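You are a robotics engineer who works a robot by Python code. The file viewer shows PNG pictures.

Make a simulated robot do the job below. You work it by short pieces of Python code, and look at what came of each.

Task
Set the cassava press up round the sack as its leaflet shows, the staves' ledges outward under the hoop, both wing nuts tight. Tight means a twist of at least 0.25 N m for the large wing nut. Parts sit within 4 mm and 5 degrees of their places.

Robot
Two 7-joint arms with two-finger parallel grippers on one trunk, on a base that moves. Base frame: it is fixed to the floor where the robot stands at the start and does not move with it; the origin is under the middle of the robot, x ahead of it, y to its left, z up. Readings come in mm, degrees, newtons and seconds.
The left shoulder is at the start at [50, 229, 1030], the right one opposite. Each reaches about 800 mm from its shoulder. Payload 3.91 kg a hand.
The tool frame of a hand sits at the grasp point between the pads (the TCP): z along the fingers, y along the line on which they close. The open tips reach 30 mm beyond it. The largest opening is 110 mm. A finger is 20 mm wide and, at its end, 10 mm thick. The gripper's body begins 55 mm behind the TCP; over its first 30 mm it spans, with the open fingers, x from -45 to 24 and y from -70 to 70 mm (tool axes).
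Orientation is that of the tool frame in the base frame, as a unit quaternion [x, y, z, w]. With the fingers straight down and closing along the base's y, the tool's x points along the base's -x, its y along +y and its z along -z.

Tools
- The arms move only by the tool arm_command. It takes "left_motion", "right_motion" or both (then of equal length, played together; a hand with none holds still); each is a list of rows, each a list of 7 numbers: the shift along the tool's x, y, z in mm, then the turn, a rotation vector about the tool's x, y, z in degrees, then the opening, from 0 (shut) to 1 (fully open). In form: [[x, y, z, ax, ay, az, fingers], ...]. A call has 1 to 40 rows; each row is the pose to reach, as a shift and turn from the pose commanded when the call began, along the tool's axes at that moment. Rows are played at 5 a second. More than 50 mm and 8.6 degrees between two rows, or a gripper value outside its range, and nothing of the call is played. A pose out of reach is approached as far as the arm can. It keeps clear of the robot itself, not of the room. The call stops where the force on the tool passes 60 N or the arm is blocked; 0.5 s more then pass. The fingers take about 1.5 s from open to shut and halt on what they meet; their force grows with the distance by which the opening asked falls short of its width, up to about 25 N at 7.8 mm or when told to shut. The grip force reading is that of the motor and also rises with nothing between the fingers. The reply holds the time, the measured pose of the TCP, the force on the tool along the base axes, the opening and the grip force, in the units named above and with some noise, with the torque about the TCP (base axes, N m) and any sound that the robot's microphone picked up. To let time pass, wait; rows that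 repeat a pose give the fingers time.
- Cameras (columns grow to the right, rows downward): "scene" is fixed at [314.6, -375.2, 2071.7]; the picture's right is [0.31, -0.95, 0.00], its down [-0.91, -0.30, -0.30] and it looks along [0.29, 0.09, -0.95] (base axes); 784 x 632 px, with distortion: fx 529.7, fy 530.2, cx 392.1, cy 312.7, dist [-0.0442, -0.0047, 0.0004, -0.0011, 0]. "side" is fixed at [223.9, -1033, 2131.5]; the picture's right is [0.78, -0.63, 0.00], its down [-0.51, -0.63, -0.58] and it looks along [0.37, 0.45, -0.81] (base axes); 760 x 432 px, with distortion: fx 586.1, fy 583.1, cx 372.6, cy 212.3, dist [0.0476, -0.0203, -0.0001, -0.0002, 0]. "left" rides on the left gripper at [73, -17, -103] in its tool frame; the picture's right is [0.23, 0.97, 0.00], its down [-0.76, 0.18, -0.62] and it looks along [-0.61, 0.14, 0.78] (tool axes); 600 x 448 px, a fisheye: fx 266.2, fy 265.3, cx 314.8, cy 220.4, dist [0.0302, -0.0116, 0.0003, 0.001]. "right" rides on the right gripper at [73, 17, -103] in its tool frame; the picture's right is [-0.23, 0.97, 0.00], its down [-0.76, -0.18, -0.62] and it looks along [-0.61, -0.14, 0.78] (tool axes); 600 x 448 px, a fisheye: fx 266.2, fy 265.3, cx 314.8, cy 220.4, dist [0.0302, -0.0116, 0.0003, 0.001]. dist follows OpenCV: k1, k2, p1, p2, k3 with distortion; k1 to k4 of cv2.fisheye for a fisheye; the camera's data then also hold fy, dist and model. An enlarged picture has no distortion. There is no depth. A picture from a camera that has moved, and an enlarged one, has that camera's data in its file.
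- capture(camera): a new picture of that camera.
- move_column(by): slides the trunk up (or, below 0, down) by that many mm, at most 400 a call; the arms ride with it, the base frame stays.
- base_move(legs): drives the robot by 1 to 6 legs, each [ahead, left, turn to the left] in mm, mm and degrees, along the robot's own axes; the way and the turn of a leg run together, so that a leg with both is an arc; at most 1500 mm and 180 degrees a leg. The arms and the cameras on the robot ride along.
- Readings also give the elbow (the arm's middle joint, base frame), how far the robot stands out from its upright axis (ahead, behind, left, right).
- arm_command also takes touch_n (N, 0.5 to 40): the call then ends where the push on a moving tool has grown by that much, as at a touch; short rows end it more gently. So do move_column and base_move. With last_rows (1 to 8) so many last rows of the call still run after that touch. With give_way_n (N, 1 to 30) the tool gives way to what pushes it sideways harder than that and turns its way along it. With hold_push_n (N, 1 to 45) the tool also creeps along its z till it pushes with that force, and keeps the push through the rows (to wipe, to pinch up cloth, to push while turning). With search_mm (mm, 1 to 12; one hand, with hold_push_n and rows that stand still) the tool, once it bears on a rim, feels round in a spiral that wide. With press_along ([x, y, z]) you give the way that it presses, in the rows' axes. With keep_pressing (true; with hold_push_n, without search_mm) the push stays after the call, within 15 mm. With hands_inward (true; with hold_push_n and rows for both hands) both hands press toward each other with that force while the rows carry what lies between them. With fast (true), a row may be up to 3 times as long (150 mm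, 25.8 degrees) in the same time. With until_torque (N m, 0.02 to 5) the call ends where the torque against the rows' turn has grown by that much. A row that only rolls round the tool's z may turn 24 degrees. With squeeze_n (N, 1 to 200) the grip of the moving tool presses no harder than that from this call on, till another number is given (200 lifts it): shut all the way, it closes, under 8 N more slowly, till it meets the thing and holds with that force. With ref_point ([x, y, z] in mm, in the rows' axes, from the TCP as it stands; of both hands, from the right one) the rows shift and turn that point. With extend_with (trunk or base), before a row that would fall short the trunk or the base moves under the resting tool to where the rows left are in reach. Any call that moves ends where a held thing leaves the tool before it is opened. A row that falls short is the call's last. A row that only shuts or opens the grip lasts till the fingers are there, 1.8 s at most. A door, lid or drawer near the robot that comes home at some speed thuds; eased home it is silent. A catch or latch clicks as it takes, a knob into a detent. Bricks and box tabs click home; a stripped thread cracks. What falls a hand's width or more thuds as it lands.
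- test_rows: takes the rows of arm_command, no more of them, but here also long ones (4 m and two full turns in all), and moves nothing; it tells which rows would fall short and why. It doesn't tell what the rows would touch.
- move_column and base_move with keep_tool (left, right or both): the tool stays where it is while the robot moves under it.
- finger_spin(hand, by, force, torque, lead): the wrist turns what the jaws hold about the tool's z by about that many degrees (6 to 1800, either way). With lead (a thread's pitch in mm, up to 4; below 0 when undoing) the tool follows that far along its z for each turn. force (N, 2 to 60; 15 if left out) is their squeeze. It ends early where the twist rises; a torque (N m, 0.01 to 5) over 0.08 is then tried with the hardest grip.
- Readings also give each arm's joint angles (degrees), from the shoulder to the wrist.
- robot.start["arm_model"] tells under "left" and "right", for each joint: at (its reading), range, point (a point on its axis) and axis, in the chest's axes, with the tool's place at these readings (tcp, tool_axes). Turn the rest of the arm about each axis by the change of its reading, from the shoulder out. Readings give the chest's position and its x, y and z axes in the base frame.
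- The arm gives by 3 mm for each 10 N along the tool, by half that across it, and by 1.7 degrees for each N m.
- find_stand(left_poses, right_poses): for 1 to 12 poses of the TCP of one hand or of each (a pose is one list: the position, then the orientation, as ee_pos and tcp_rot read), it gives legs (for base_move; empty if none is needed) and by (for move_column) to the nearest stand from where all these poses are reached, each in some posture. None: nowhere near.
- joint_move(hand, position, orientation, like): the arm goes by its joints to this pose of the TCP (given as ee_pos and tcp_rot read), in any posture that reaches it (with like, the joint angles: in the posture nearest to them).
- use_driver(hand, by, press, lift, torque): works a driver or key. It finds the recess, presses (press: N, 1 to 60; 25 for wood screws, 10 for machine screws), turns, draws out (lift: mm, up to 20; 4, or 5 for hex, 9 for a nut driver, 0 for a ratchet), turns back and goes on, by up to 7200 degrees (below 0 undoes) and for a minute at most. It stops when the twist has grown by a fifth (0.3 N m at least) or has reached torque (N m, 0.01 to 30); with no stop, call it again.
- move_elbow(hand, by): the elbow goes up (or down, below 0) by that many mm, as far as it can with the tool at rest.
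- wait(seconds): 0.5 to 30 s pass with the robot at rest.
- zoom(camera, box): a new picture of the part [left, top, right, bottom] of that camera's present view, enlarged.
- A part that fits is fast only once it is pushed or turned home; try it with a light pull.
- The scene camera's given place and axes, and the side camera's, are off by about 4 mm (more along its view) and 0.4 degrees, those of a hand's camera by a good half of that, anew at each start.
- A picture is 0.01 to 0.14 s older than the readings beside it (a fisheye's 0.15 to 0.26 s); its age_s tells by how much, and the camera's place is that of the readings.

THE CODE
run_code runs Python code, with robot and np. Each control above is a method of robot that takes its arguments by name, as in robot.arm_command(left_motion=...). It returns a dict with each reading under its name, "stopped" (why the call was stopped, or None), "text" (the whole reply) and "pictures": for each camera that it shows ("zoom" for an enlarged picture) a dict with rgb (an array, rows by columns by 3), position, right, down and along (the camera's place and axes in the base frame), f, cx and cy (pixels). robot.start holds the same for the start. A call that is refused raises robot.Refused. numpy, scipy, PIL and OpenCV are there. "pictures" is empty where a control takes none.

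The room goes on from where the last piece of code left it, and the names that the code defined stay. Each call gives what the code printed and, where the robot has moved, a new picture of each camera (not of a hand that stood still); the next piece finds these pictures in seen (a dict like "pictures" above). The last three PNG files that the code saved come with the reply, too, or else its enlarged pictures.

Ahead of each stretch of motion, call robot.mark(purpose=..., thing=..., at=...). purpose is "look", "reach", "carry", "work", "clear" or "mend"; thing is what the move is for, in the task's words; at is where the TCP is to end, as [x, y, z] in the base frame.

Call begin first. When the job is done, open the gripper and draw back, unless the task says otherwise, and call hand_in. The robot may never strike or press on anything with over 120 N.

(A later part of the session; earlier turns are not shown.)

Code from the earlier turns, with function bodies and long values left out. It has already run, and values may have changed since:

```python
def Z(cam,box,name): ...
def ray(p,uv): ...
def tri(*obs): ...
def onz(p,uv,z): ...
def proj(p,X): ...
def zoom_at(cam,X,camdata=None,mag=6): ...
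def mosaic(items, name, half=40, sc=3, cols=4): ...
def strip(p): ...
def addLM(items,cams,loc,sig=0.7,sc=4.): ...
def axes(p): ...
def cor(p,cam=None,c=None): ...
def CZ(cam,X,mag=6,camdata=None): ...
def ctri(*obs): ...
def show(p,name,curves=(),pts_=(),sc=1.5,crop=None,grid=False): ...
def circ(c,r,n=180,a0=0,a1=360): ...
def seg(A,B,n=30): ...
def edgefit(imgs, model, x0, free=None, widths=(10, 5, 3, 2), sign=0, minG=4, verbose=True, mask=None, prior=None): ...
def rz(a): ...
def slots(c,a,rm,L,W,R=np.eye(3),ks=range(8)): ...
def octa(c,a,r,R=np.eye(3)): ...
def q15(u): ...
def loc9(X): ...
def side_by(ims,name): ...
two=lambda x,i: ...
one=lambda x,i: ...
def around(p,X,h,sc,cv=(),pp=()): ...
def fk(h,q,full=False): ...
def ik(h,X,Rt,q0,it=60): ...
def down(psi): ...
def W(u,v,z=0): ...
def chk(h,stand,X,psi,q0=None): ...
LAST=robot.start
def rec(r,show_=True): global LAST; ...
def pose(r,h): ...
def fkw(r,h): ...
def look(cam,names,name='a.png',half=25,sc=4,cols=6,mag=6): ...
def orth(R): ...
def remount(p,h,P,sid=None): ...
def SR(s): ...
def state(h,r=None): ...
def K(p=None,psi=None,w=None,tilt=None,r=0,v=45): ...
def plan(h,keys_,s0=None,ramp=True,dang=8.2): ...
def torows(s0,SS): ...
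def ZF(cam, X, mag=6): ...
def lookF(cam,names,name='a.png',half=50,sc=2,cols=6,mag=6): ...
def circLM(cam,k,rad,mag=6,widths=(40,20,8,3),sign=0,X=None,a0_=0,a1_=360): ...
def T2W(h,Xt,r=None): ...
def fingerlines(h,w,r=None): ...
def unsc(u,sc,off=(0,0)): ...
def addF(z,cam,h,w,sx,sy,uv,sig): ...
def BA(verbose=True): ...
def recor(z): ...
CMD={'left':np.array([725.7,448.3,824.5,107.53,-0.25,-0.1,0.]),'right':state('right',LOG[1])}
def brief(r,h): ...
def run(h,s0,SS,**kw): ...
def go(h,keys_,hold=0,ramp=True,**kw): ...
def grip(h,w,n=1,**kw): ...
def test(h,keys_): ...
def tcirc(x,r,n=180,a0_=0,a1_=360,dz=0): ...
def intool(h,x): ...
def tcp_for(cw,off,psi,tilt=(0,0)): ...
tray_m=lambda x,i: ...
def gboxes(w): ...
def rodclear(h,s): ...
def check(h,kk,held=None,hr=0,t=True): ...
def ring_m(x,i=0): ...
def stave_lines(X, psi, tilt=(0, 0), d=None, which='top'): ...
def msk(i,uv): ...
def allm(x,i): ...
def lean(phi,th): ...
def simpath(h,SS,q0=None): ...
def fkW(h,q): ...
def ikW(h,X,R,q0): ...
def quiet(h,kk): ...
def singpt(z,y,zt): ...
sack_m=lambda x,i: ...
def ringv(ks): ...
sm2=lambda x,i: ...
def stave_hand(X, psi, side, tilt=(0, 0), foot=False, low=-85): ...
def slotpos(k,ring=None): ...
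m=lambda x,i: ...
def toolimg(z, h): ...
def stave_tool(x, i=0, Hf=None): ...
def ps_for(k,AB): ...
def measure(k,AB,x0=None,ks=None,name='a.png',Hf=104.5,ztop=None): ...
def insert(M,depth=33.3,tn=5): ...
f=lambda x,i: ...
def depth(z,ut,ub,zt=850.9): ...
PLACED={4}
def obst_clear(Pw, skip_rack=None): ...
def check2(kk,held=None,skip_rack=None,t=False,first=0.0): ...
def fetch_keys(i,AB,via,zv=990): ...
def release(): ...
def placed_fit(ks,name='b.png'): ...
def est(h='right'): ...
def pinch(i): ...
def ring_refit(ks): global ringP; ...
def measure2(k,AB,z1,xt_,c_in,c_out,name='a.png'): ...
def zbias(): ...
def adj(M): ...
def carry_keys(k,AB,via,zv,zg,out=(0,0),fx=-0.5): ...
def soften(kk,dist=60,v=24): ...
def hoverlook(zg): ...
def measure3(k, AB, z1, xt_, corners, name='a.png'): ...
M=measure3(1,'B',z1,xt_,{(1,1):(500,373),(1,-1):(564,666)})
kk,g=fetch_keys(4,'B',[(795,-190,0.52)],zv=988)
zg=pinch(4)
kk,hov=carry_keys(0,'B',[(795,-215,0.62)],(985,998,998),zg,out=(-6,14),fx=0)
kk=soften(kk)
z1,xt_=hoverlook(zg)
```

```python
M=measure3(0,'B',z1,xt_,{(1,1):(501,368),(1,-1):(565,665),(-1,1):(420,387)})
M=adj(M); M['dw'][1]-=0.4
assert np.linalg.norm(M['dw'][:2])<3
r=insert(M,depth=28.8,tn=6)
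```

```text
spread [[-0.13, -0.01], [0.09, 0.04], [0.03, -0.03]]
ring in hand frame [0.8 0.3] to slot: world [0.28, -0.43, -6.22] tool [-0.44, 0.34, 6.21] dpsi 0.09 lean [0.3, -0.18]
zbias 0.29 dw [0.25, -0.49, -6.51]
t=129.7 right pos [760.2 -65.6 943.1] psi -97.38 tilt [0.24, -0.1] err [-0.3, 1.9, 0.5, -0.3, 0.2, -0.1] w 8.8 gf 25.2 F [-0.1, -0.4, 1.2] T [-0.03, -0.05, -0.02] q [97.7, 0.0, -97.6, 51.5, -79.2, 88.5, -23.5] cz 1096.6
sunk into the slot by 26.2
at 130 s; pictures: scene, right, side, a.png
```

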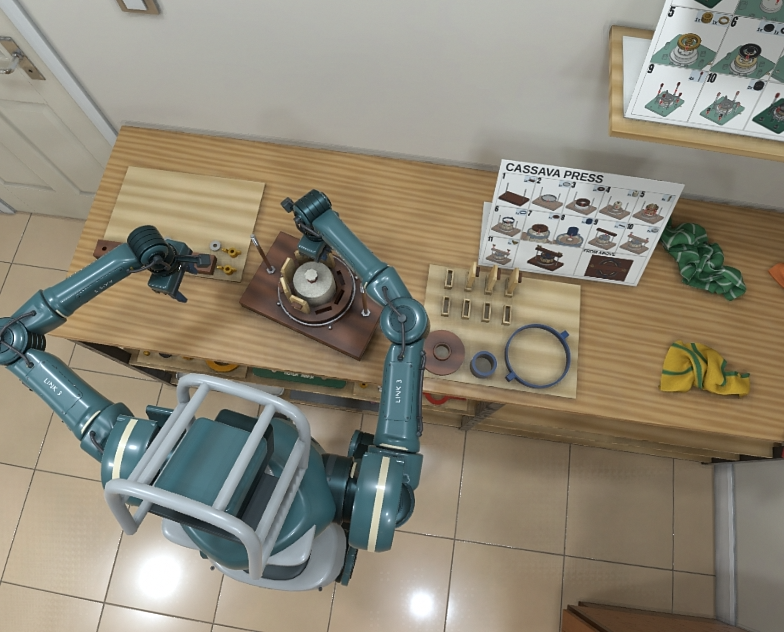

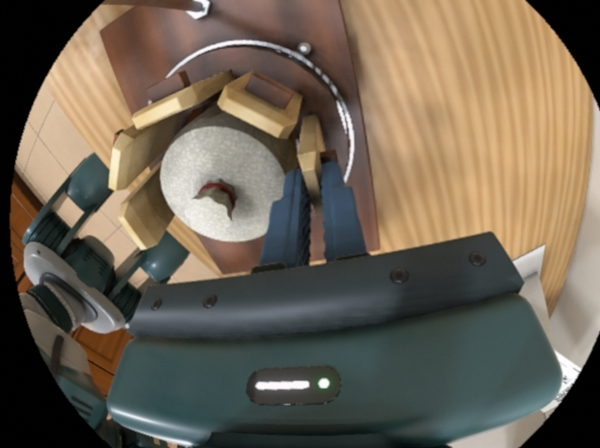

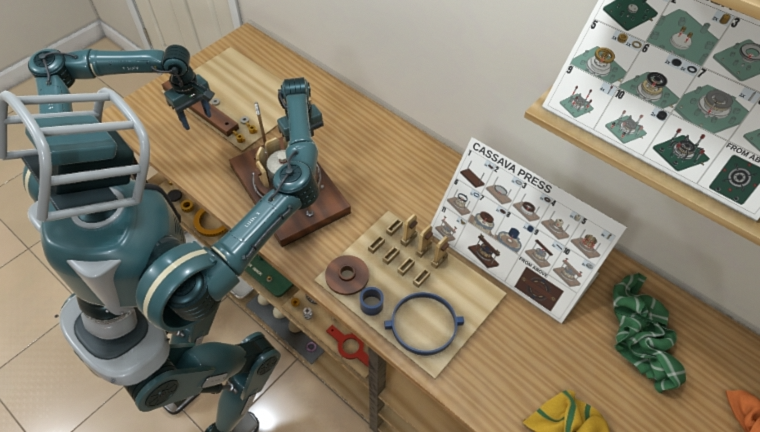

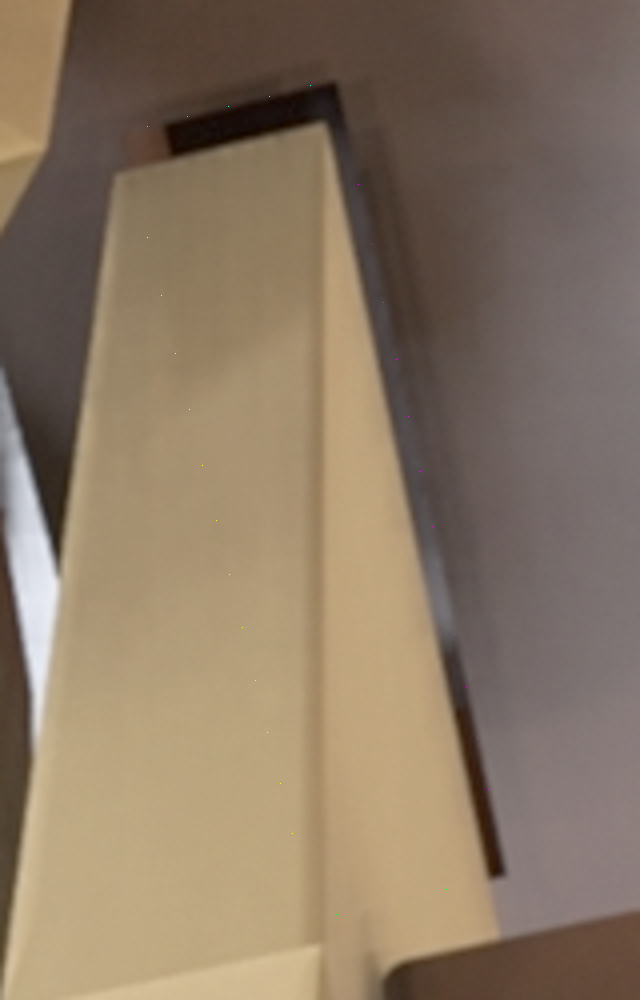

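```python
PLACED.add(0)
GOFF=np.array([-0.3,-0.6,2.2])
kk,g=fetch_keys(5,'B',[(800,-240,0.52)],zv=988)
check2(kk,skip_rack=5,first=25,t=True)
r=release()
robot.mark(purpose='reach',thing='stave',at=g.tolist())
r=go('right',kk)
ring_refit([[5,6,7],[5,6,7]])
o=placed_fit([4,3,2,1,0])
```

```text
15 rows {'rod': 84.7, 'sack': 43.0, 'ring': 92.1, 'spacer': 183.7, 'placed': 14.6, 'rack': 26.2, 'hand-rod': np.float64(53.5)}
(15, 'every row is in reach')
t=130.2 right pos [760.  -66.7 941.9] psi -97.38 tilt [0.24, -0.1] err [-0.5, 0.8, -0.7, -0.3, 0.2, -0.1] w 19.2 gf 0.0 F [0.2, -0.7, 1.8] T [0.02, -0.01, -0.01] q [97.6, 0.0, -97.7, 51.6, -79.3, 88.4, -23.4] cz 1096.5
t=133.6 right pos [ 845.3 -417.6  907.4] psi -170.36 tilt [0.22, 0.13] err [-0.1, -0.4, -1.1, 0.1, 0.2, 0.1] w 19.0 gf 0.0 F [0.1, 0.6, -0.3] T [-0.01, 0.02, -0.02] q [97.4, 38.6, -105.9, 55.4, -78.6, 84.1, 14.1] cz 1097.0
fit [695.43, -58.32, 850.94, 0.0, 0.0, -7.0] n 197 inl 0.98 med 0.25
ring off board centre [-0.3  1.9] yaw 0.32
4 top z 928.1 radial,tangential off [-0.1 -0.9]
3 top z 929.2 radial,tangential off [ 0.5 -0.5]
2 top z 929.0 radial,tangential off [0.4 0.4]
1 top z 928.9 radial,tangential off [0.7 0.6]
0 top z 929.2 radial,tangential off [0.  0.7]
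at 134 s; pictures: scene, right, side, b.png
```

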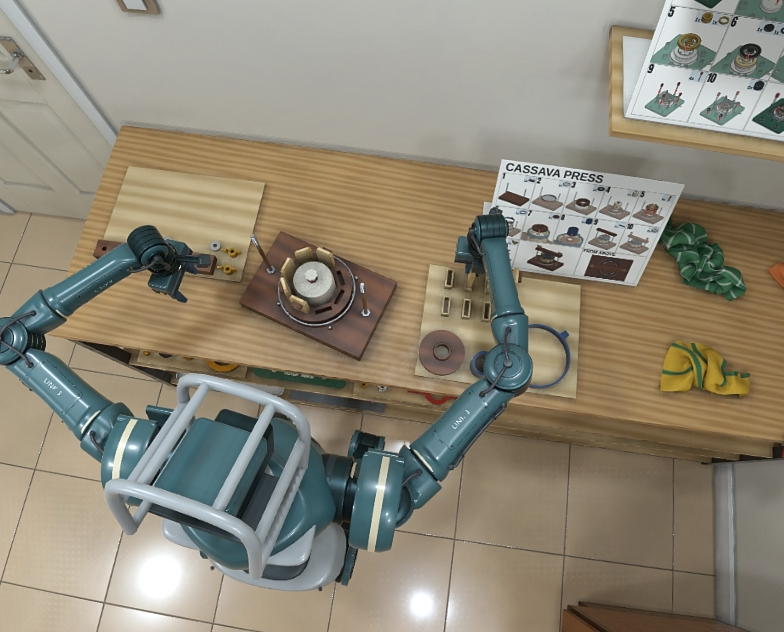

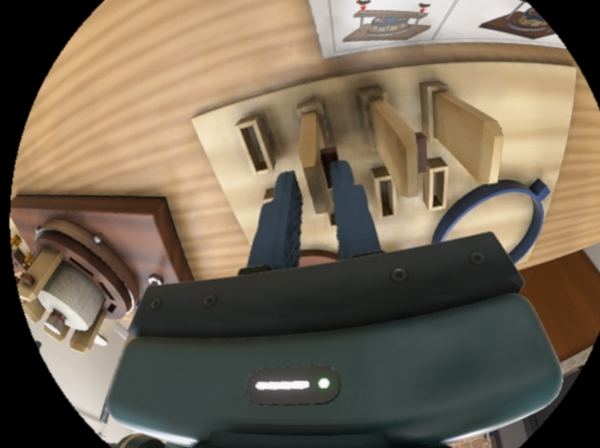

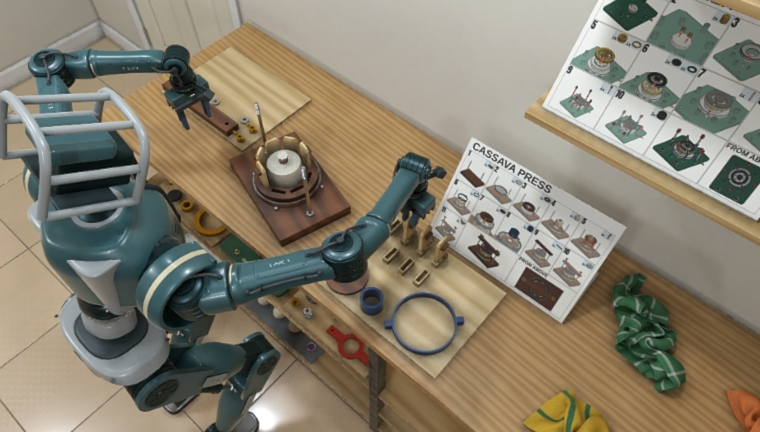

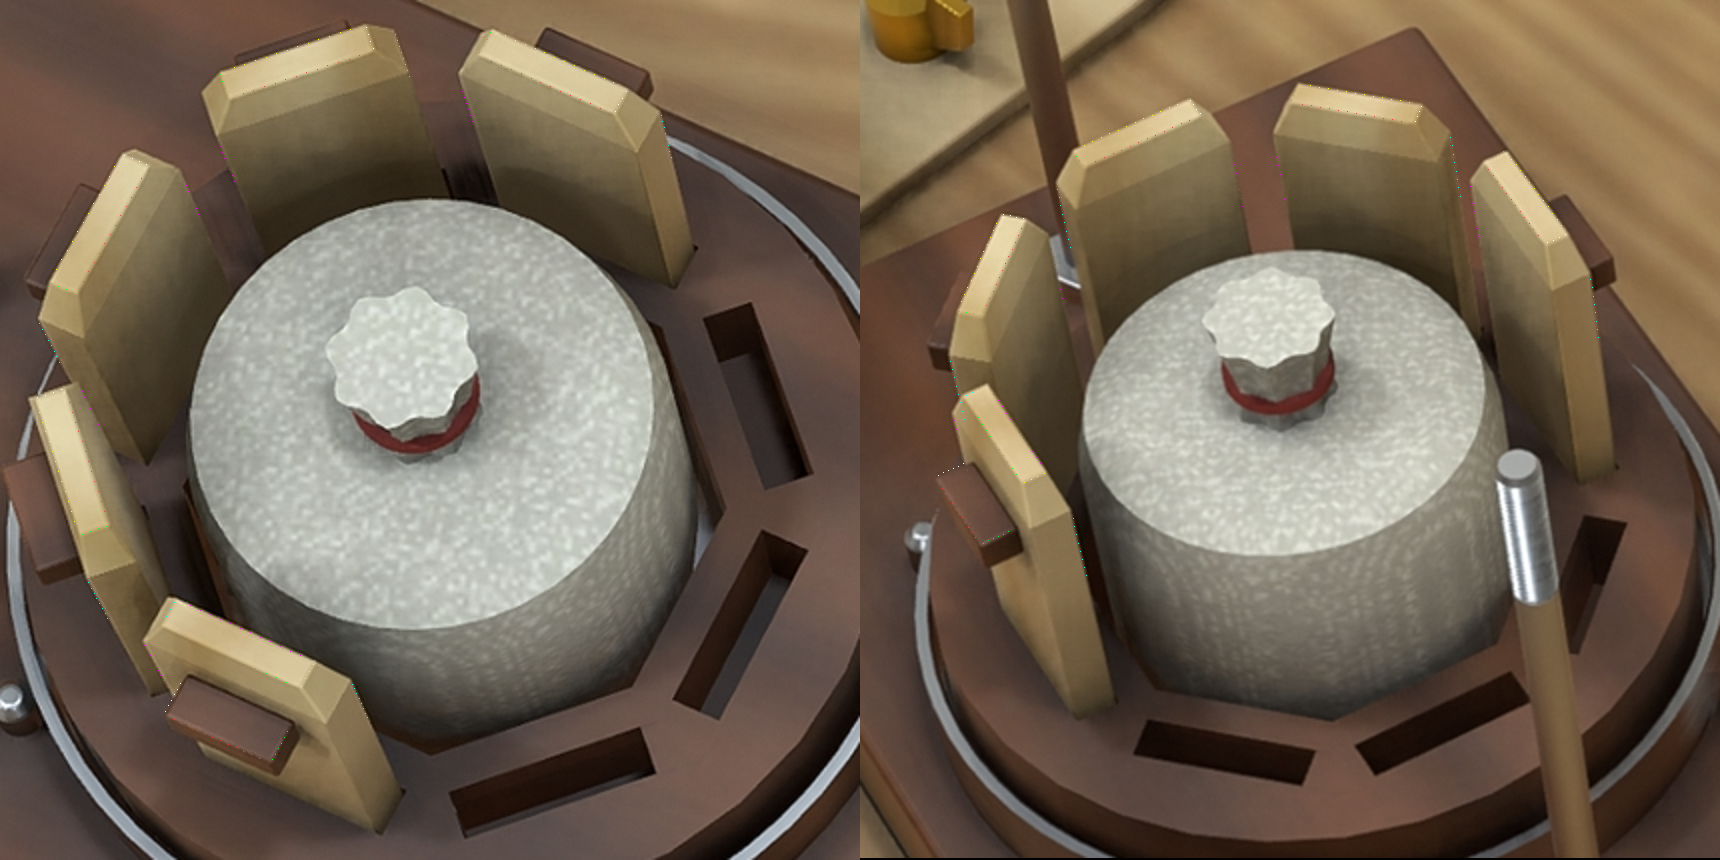

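```python
def insert(M,depth=28.8,tn=6,drift=(0,-1.5)):
    h='right'; s0=CMD[h].copy(); gap=-M['dw'][2]; SS=[]
    def at(dz,f=1.):
        s=s0.copy(); s[:2]+=M['dw'][:2]*f+np.array(drift)*np.clip((dz-gap+6)/(depth+2),0,1); s[3]+=M['dpsi']*f; s[2]-=dz; return s
    SS.append(at(max(gap-4,0)*0.8)); 
    for dz in(gap-2.5,gap-0.7,gap+1.2,gap+3.5): SS.append(at(max(dz,0)))
    for dz in np.linspace(gap+3.5,gap+depth-5,6)[1:]: SS.append(at(dz))
    SS.append(at(gap+depth-2)); SS.append(at(gap+depth))
    z0=LAST['right_ee_pos'][2]
    r=run(h,s0,np.array(SS),touch_n=tn)
    print('sunk into the slot by',round(z0-r['right_ee_pos'][2]-gap,1)); return r
zg=pinch(5); print(zg)
kk,hov=carry_keys(7,'B',[(790,-260,0.55)],(985,998,998),zg,out=(-6,14),fx=0)
kk=soften(kk); check2(kk,'B',t=True,first=25)
robot.mark(purpose='carry',thing='stave',at=(hov-[0,0,36]).tolist())
r=go('right',kk,hold=2)
z1,xt_=hoverlook(zg)
```

```text
pinch offset (tool) [-0.  -0.1  1.1]
t=134.6 right pos [ 845.3 -417.3  907.4] psi -170.36 tilt [0.22, 0.13] err [-0.1, -0.1, -1.1, 0.1, 0.2, 0.1] w 9.0 gf 25.2 F [0.2, 0.1, 0.4] T [0.01, -0.02, 0.01] q [97.4, 38.6, -105.9, 55.4, -78.6, 84.1, 14.1] cz 1097.0
15.32222481476606
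13 rows {'rod': 56.7, 'sack': 11.8, 'ring': 9.9, 'spacer': 170.2, 'placed': 9.4, 'rack': 34.7, 'hand-rod': np.float64(51.6)}
(13, 'every row is in reach')
t=137.7 right pos [ 735.5 -111.6  979.9] psi -142.08 tilt [0.43, 0.15] err [-0.2, -1.8, 0.0, -0.1, 0.4, 0.1] w 8.9 gf 25.1 F [0.5, 0.4, -0.8] T [0.0, -0.02, -0.01] q [103.9, 10.9, -99.0, 68.2, -74.6, 89.0, 26.5] cz 1096.3
fit [1.45, -0.17, 15.32, 1.01, 0.6, 104.5] n 113 inl 0.85 med 0.36
at 138 s; pictures: scene, right, side, a.png
```

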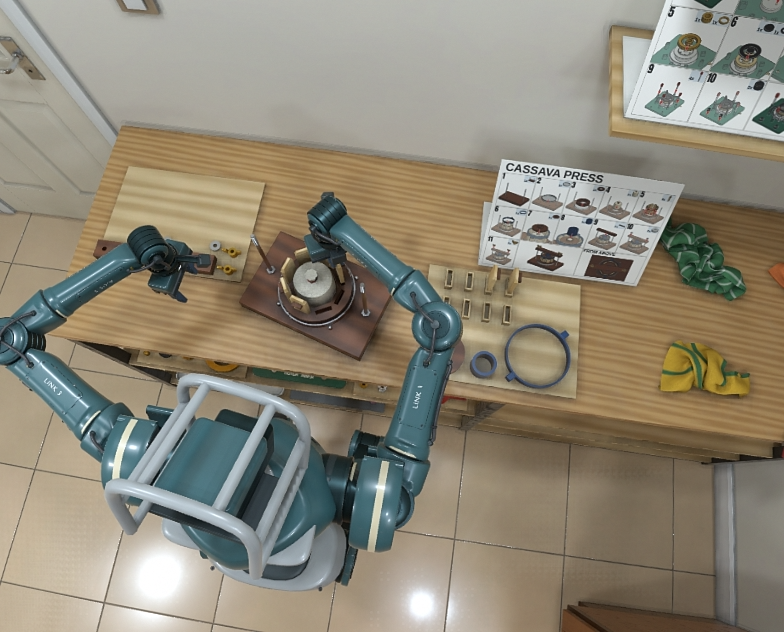

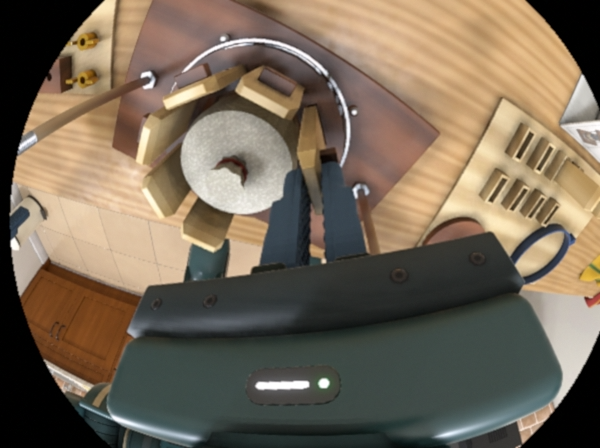

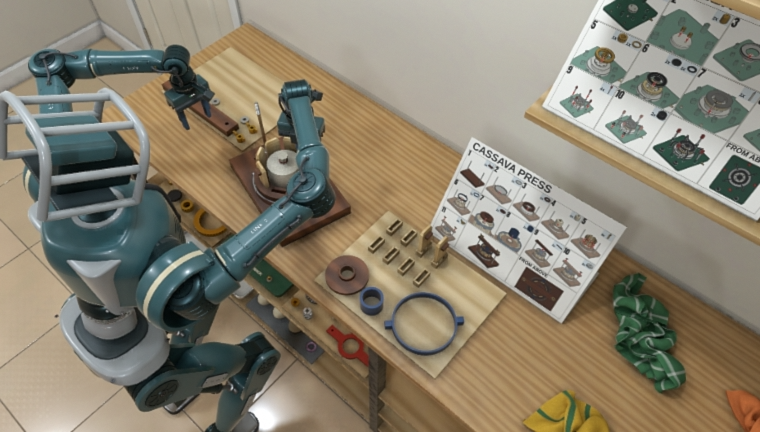

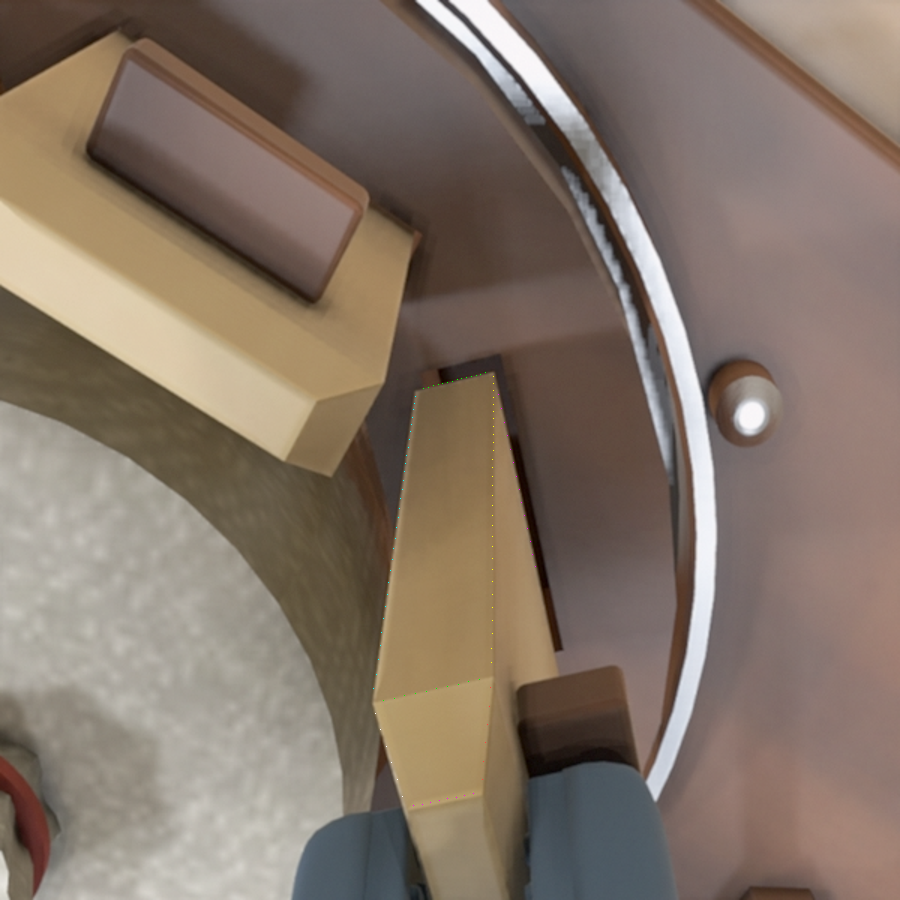

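```python
M=measure3(7,'B',z1,xt_,{(1,1):(500,354),(1,-1):(563,650),(-1,1):(420,373)})
M=adj(M); M['dw'][1]-=0.3
assert np.linalg.norm(M['dw'][:2])<3
r=insert(M)
```

```text
spread [[-0.05, 0.02], [-0.02, -0.01], [0.07, -0.01]]
ring in hand frame [ 0.1 -1.1] to slot: world [-0.27, -0.8, -8.34] tool [-0.73, 0.53, 8.33] dpsi 0.08 lean [-0.08, -0.05]
zbias -0.65 dw [-0.13, -0.75, -7.69]
t=140.5 right pos [ 735.6 -110.8  944.4] psi -142.08 tilt [-0.07, 0.22] err [0.1, 1.6, 1.0, -0.2, -0.1, 0.2] w 8.9 gf 25.0 F [-0.7, 0.1, 0.5] T [0.02, 0.03, 0.01] q [100.9, 11.1, -100.6, 69.5, -76.9, 85.9, 27.3] cz 1096.3
sunk into the slot by 27.8
at 140 s; pictures: scene, right, side, a.png
```

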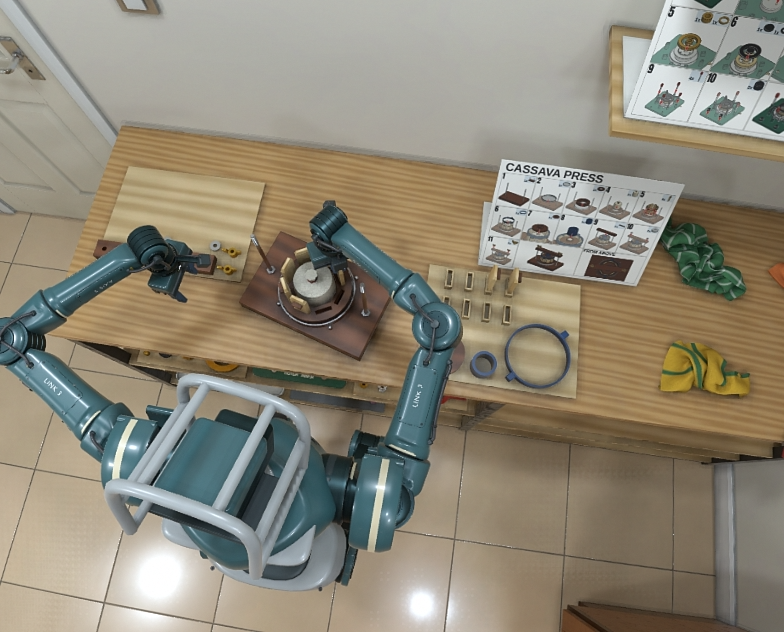

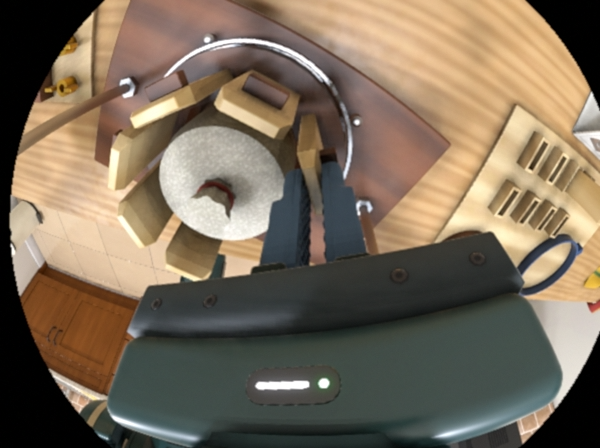

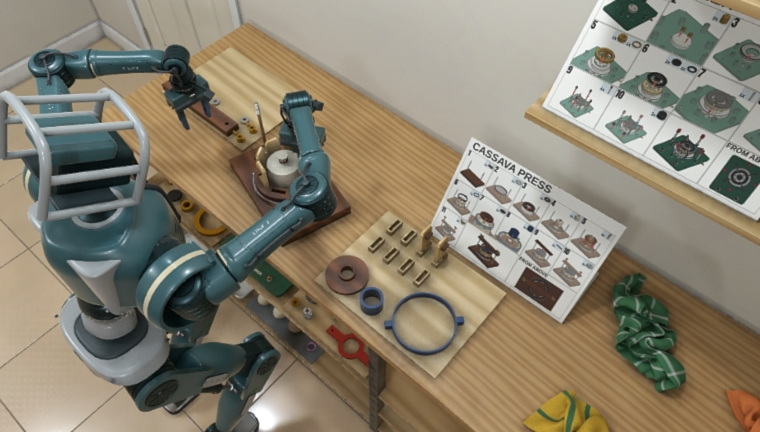

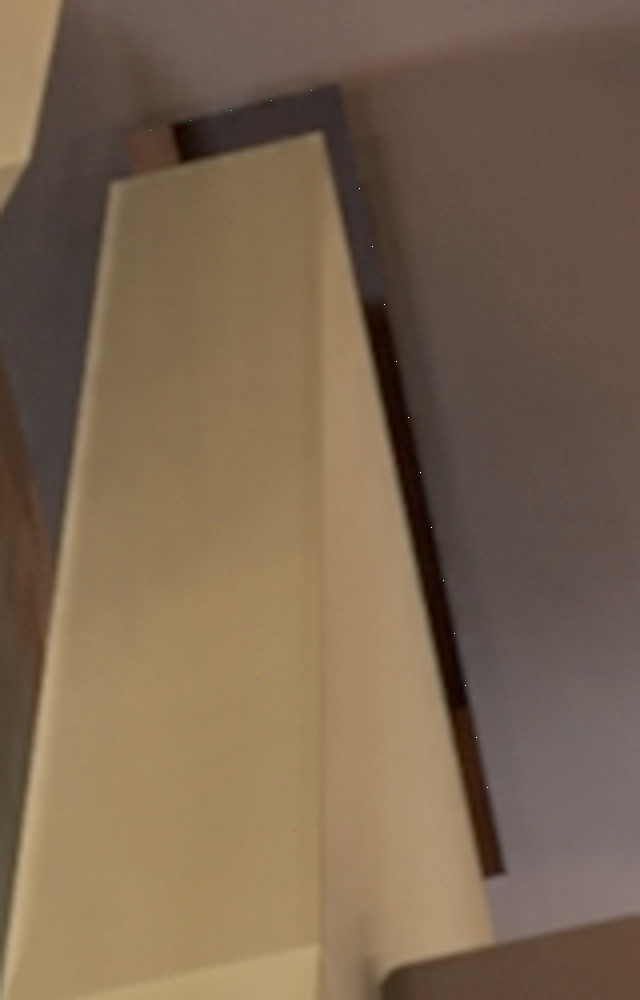

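```python
PLACED.add(7)
GOFF=np.array([-0.3,-0.4,1.8])
kk,g=fetch_keys(6,'B',[(795,-280,0.52)],zv=988)
check2(kk,skip_rack=6,first=25,t=True)
r=release()
robot.mark(purpose='reach',thing='stave',at=g.tolist())
r=go('right',kk)
ring_refit([[5,6],[5,6]])
o=placed_fit([4,3,2,1,0,7])
```

```text
15 rows {'rod': 62.7, 'sack': 43.7, 'ring': 92.0, 'spacer': 181.0, 'placed': 14.5, 'rack': 26.1, 'hand-rod': np.float64(44.5)}
(15, 'every row is in reach')
t=141.0 right pos [ 735.6 -110.9  944.4] psi -142.08 tilt [-0.07, 0.22] err [0.1, 1.5, 1.0, -0.2, -0.1, 0.2] w 18.8 gf 0.0 F [0.9, 0.4, 0.5] T [0.01, -0.04, -0.01] q [100.9, 11.1, -100.6, 69.5, -76.9, 85.9, 27.3] cz 1096.3
t=144.5 right pos [ 852.1 -467.4  907.6] psi -170.24 tilt [0.21, 0.25] err [-1.8, 0.8, -0.5, 0.2, 0.2, 0.2] w 18.8 gf 0.1 F [-0.2, -0.9, -0.6] T [-0.03, 0.05, -0.01] q [96.6, 40.3, -106.0, 48.5, -78.2, 84.9, 5.5] cz 1097.6
fit [695.49, -58.31, 850.94, 0.0, 0.0, -6.96] n 136 inl 1.0 med 0.01
ring off board centre [-0.3  1.9] yaw 0.35
4 top z 928.4 radial,tangential off [-0.  -0.8]
3 top z 929.2 radial,tangential off [ 0.5 -0.5]
2 top z 929.0 radial,tangential off [0.4 0.4]
1 top z 928.9 radial,tangential off [0.8 0.6]
0 top z 929.0 radial,tangential off [0.1 0.7]
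7 top z 929.2 radial,tangential off [0.1 0.3]
at 144 s; pictures: scene, right, side, b.png
```

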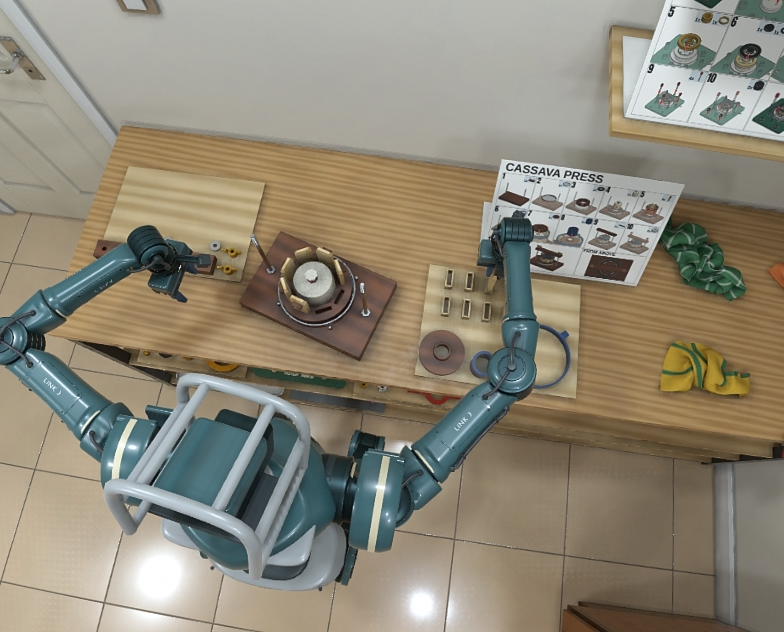

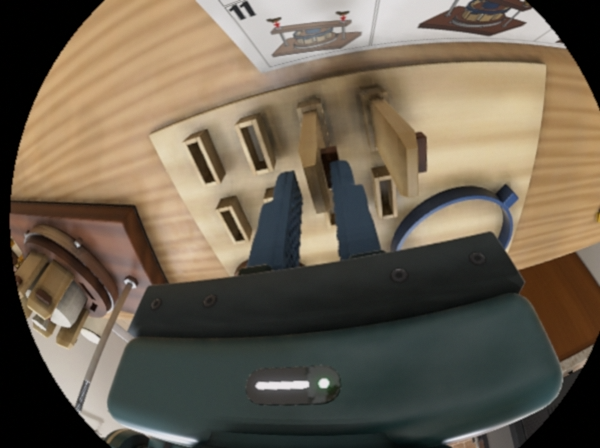

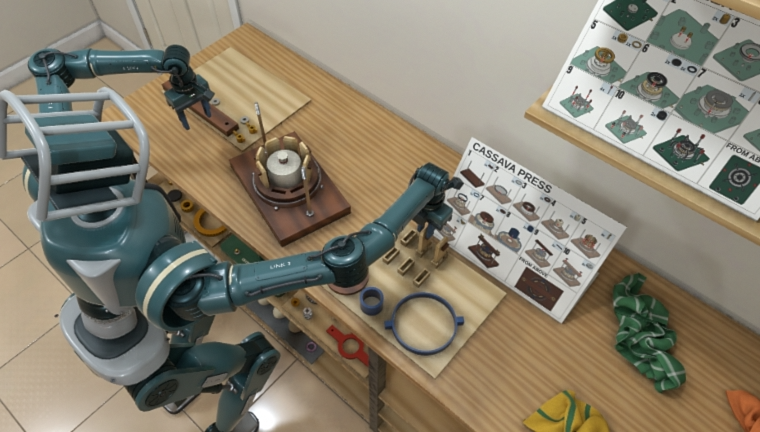

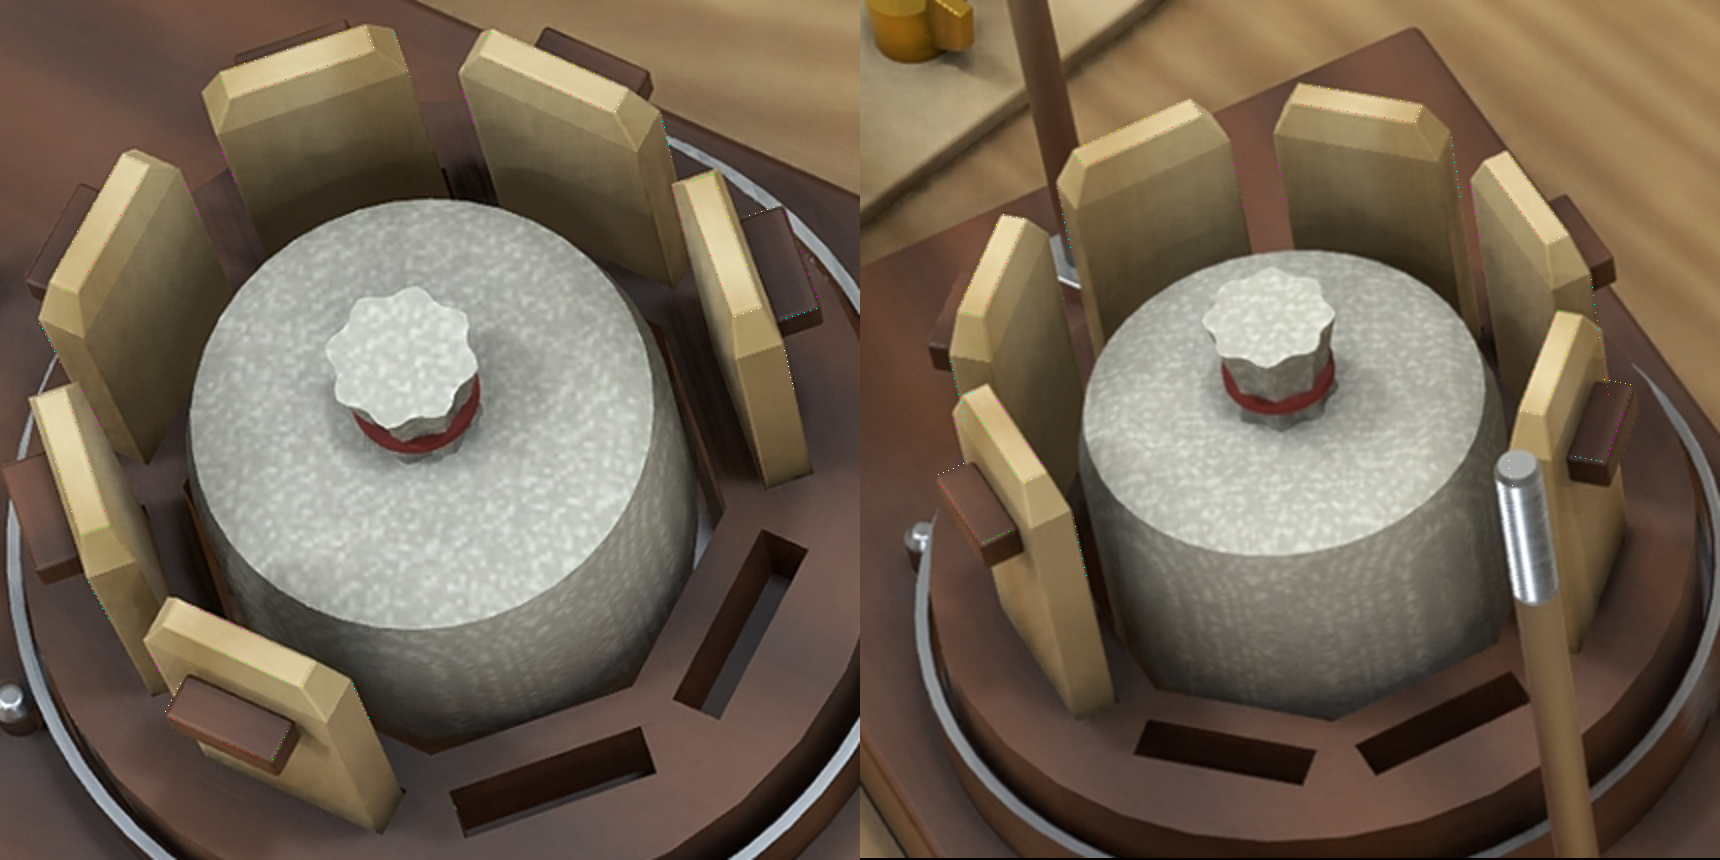

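```python
zg=pinch(6); print(zg)
kk,hov=carry_keys(6,'B',[(755,-165,0.8)],(1000,1064,1064),zg,out=(-12,18),fx=0.8)
kk[2]['r']=40; kk[3]['v']=28
check2(kk,'B',t=True,first=25)
```

```text
pinch offset (tool) [1.  0.7 1. ]
t=145.2 right pos [ 852.1 -467.4  907.4] psi -170.82 tilt [0.22, 0.13] err [-1.8, 0.8, -0.7, -0.4, 0.2, 0.1] w 9.1 gf 25.2 F [-0.4, 0.8, -0.1] T [0.02, 0.04, 0.0] q [96.6, 40.4, -106.0, 48.5, -78.3, 84.8, 6.0] cz 1097.6
15.118421427106455
18 rows {'rod': 41.7, 'sack': 11.7, 'ring': 9.7, 'spacer': 160.5, 'placed': 9.7, 'rack': 33.9, 'hand-rod': np.float64(18.8)}
(18, 'every row is in reach')
at 145 s; pictures: scene, right, side
```

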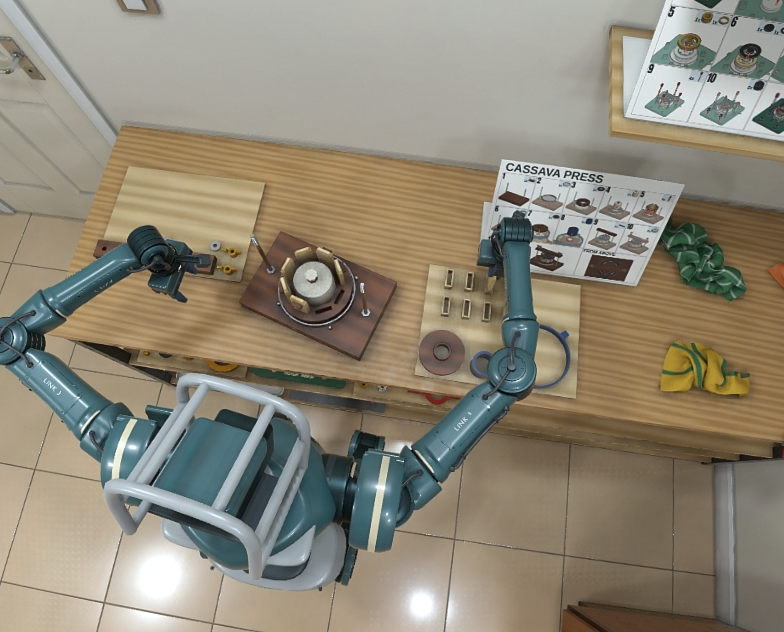

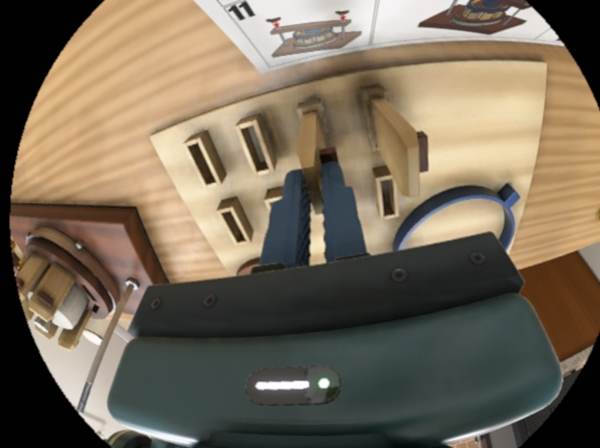

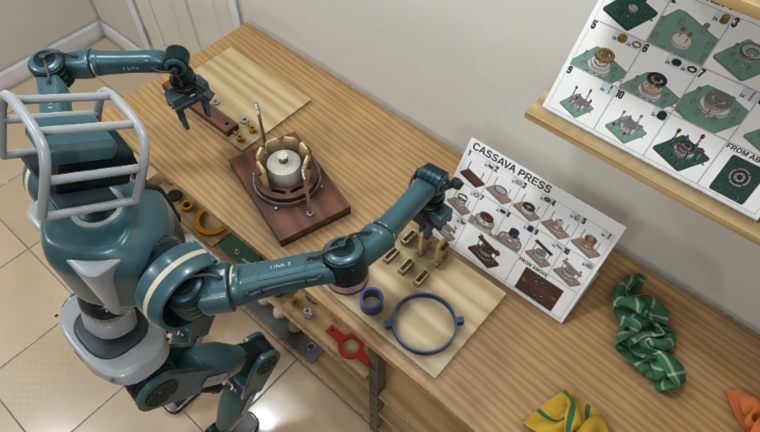

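```python
robot.mark(purpose='carry',thing='stave',at=(hov-[0,0,36]).tolist())
r=go('right',kk,hold=2)
z1,xt_=hoverlook(zg)
```

```text
t=149.3 right pos [ 687.  -122.1  979.4] psi -187.11 tilt [-0.01, -0.11] err [0.2, 1.0, -0.3, -0.1, -0.0, -0.1] w 9.1 gf 25.2 F [-0.4, -0.8, -0.2] T [0.0, 0.02, 0.01] q [108.0, 16.2, -102.3, 84.2, -72.0, 85.0, 80.6] cz 1099.5
fit [1.93, -0.24, 15.12, 1.58, 1.04, 104.5] n 117 inl 0.86 med 0.45
at 149 s; pictures: scene, right, side, a.png
```

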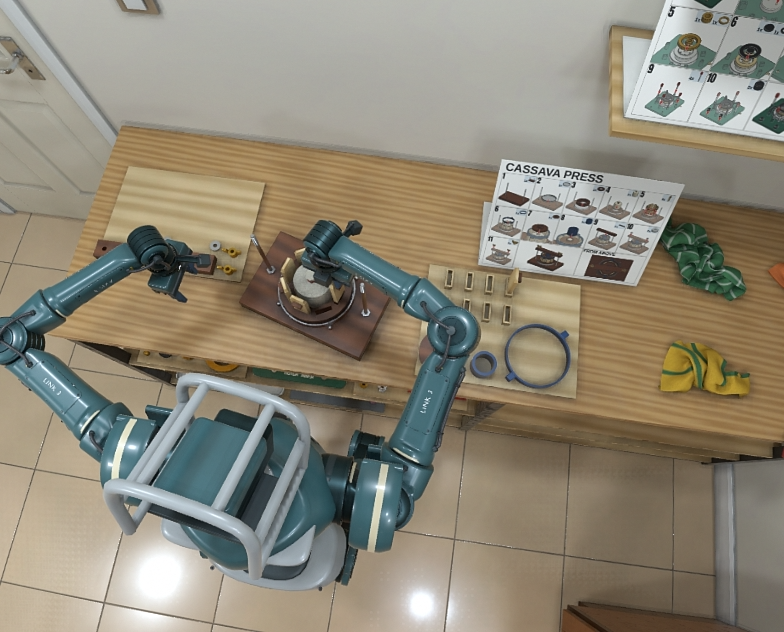

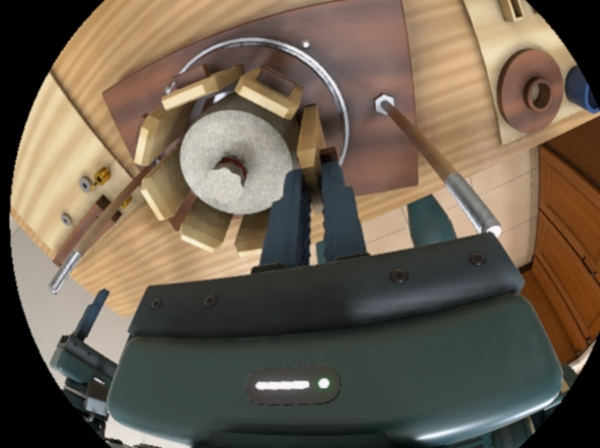

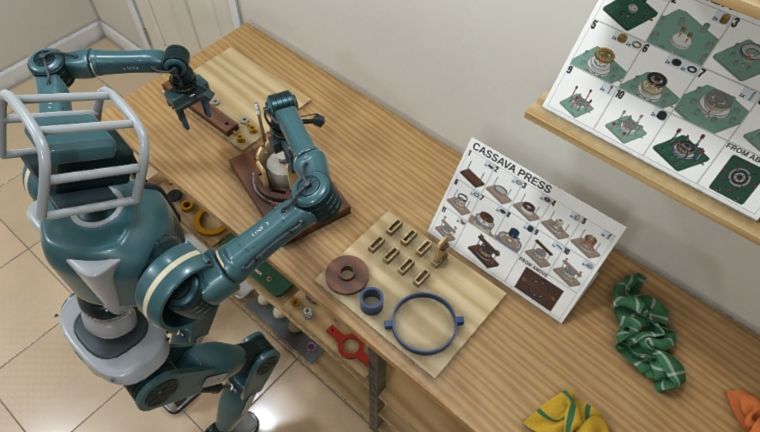

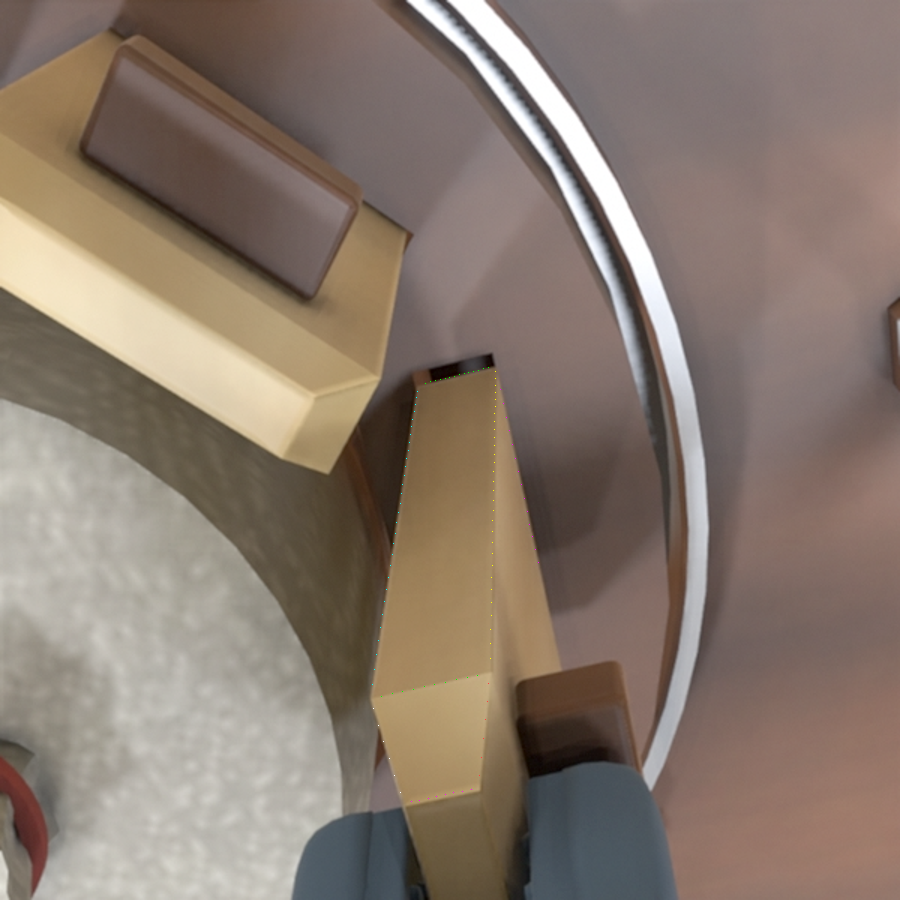

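```python
M=measure3(6,'B',z1,xt_,{(1,1):(492,353),(-1,1):(412,372)})
M=adj(M); M['dw'][1]-=0.3
assert np.linalg.norm(M['dw'][:2])<3
r=insert(M,drift=(0,-2.6))
```

```text
spread [[-0.08, -0.0], [0.08, 0.0]]
ring in hand frame [0.5 1.3] to slot: world [-0.69, 0.92, -8.04] tool [-0.82, -0.82, 8.04] dpsi 0.15 lean [-0.17, -0.68]
zbias -0.42 dw [-0.61, 0.88, -7.63]
t=152.0 right pos [ 684.9 -123.5  945.2] psi -187.00 tilt [0.21, -0.24] err [-1.3, 1.6, 2.0, -0.2, 0.2, -0.2] w 9.0 gf 25.0 F [-0.2, 0.3, 3.1] T [0.04, -0.02, 0.0] q [105.0, 16.6, -104.1, 86.0, -75.0, 81.4, 81.8] cz 1099.5
sunk into the slot by 26.6
at 152 s; pictures: scene, right, side, a.png
```

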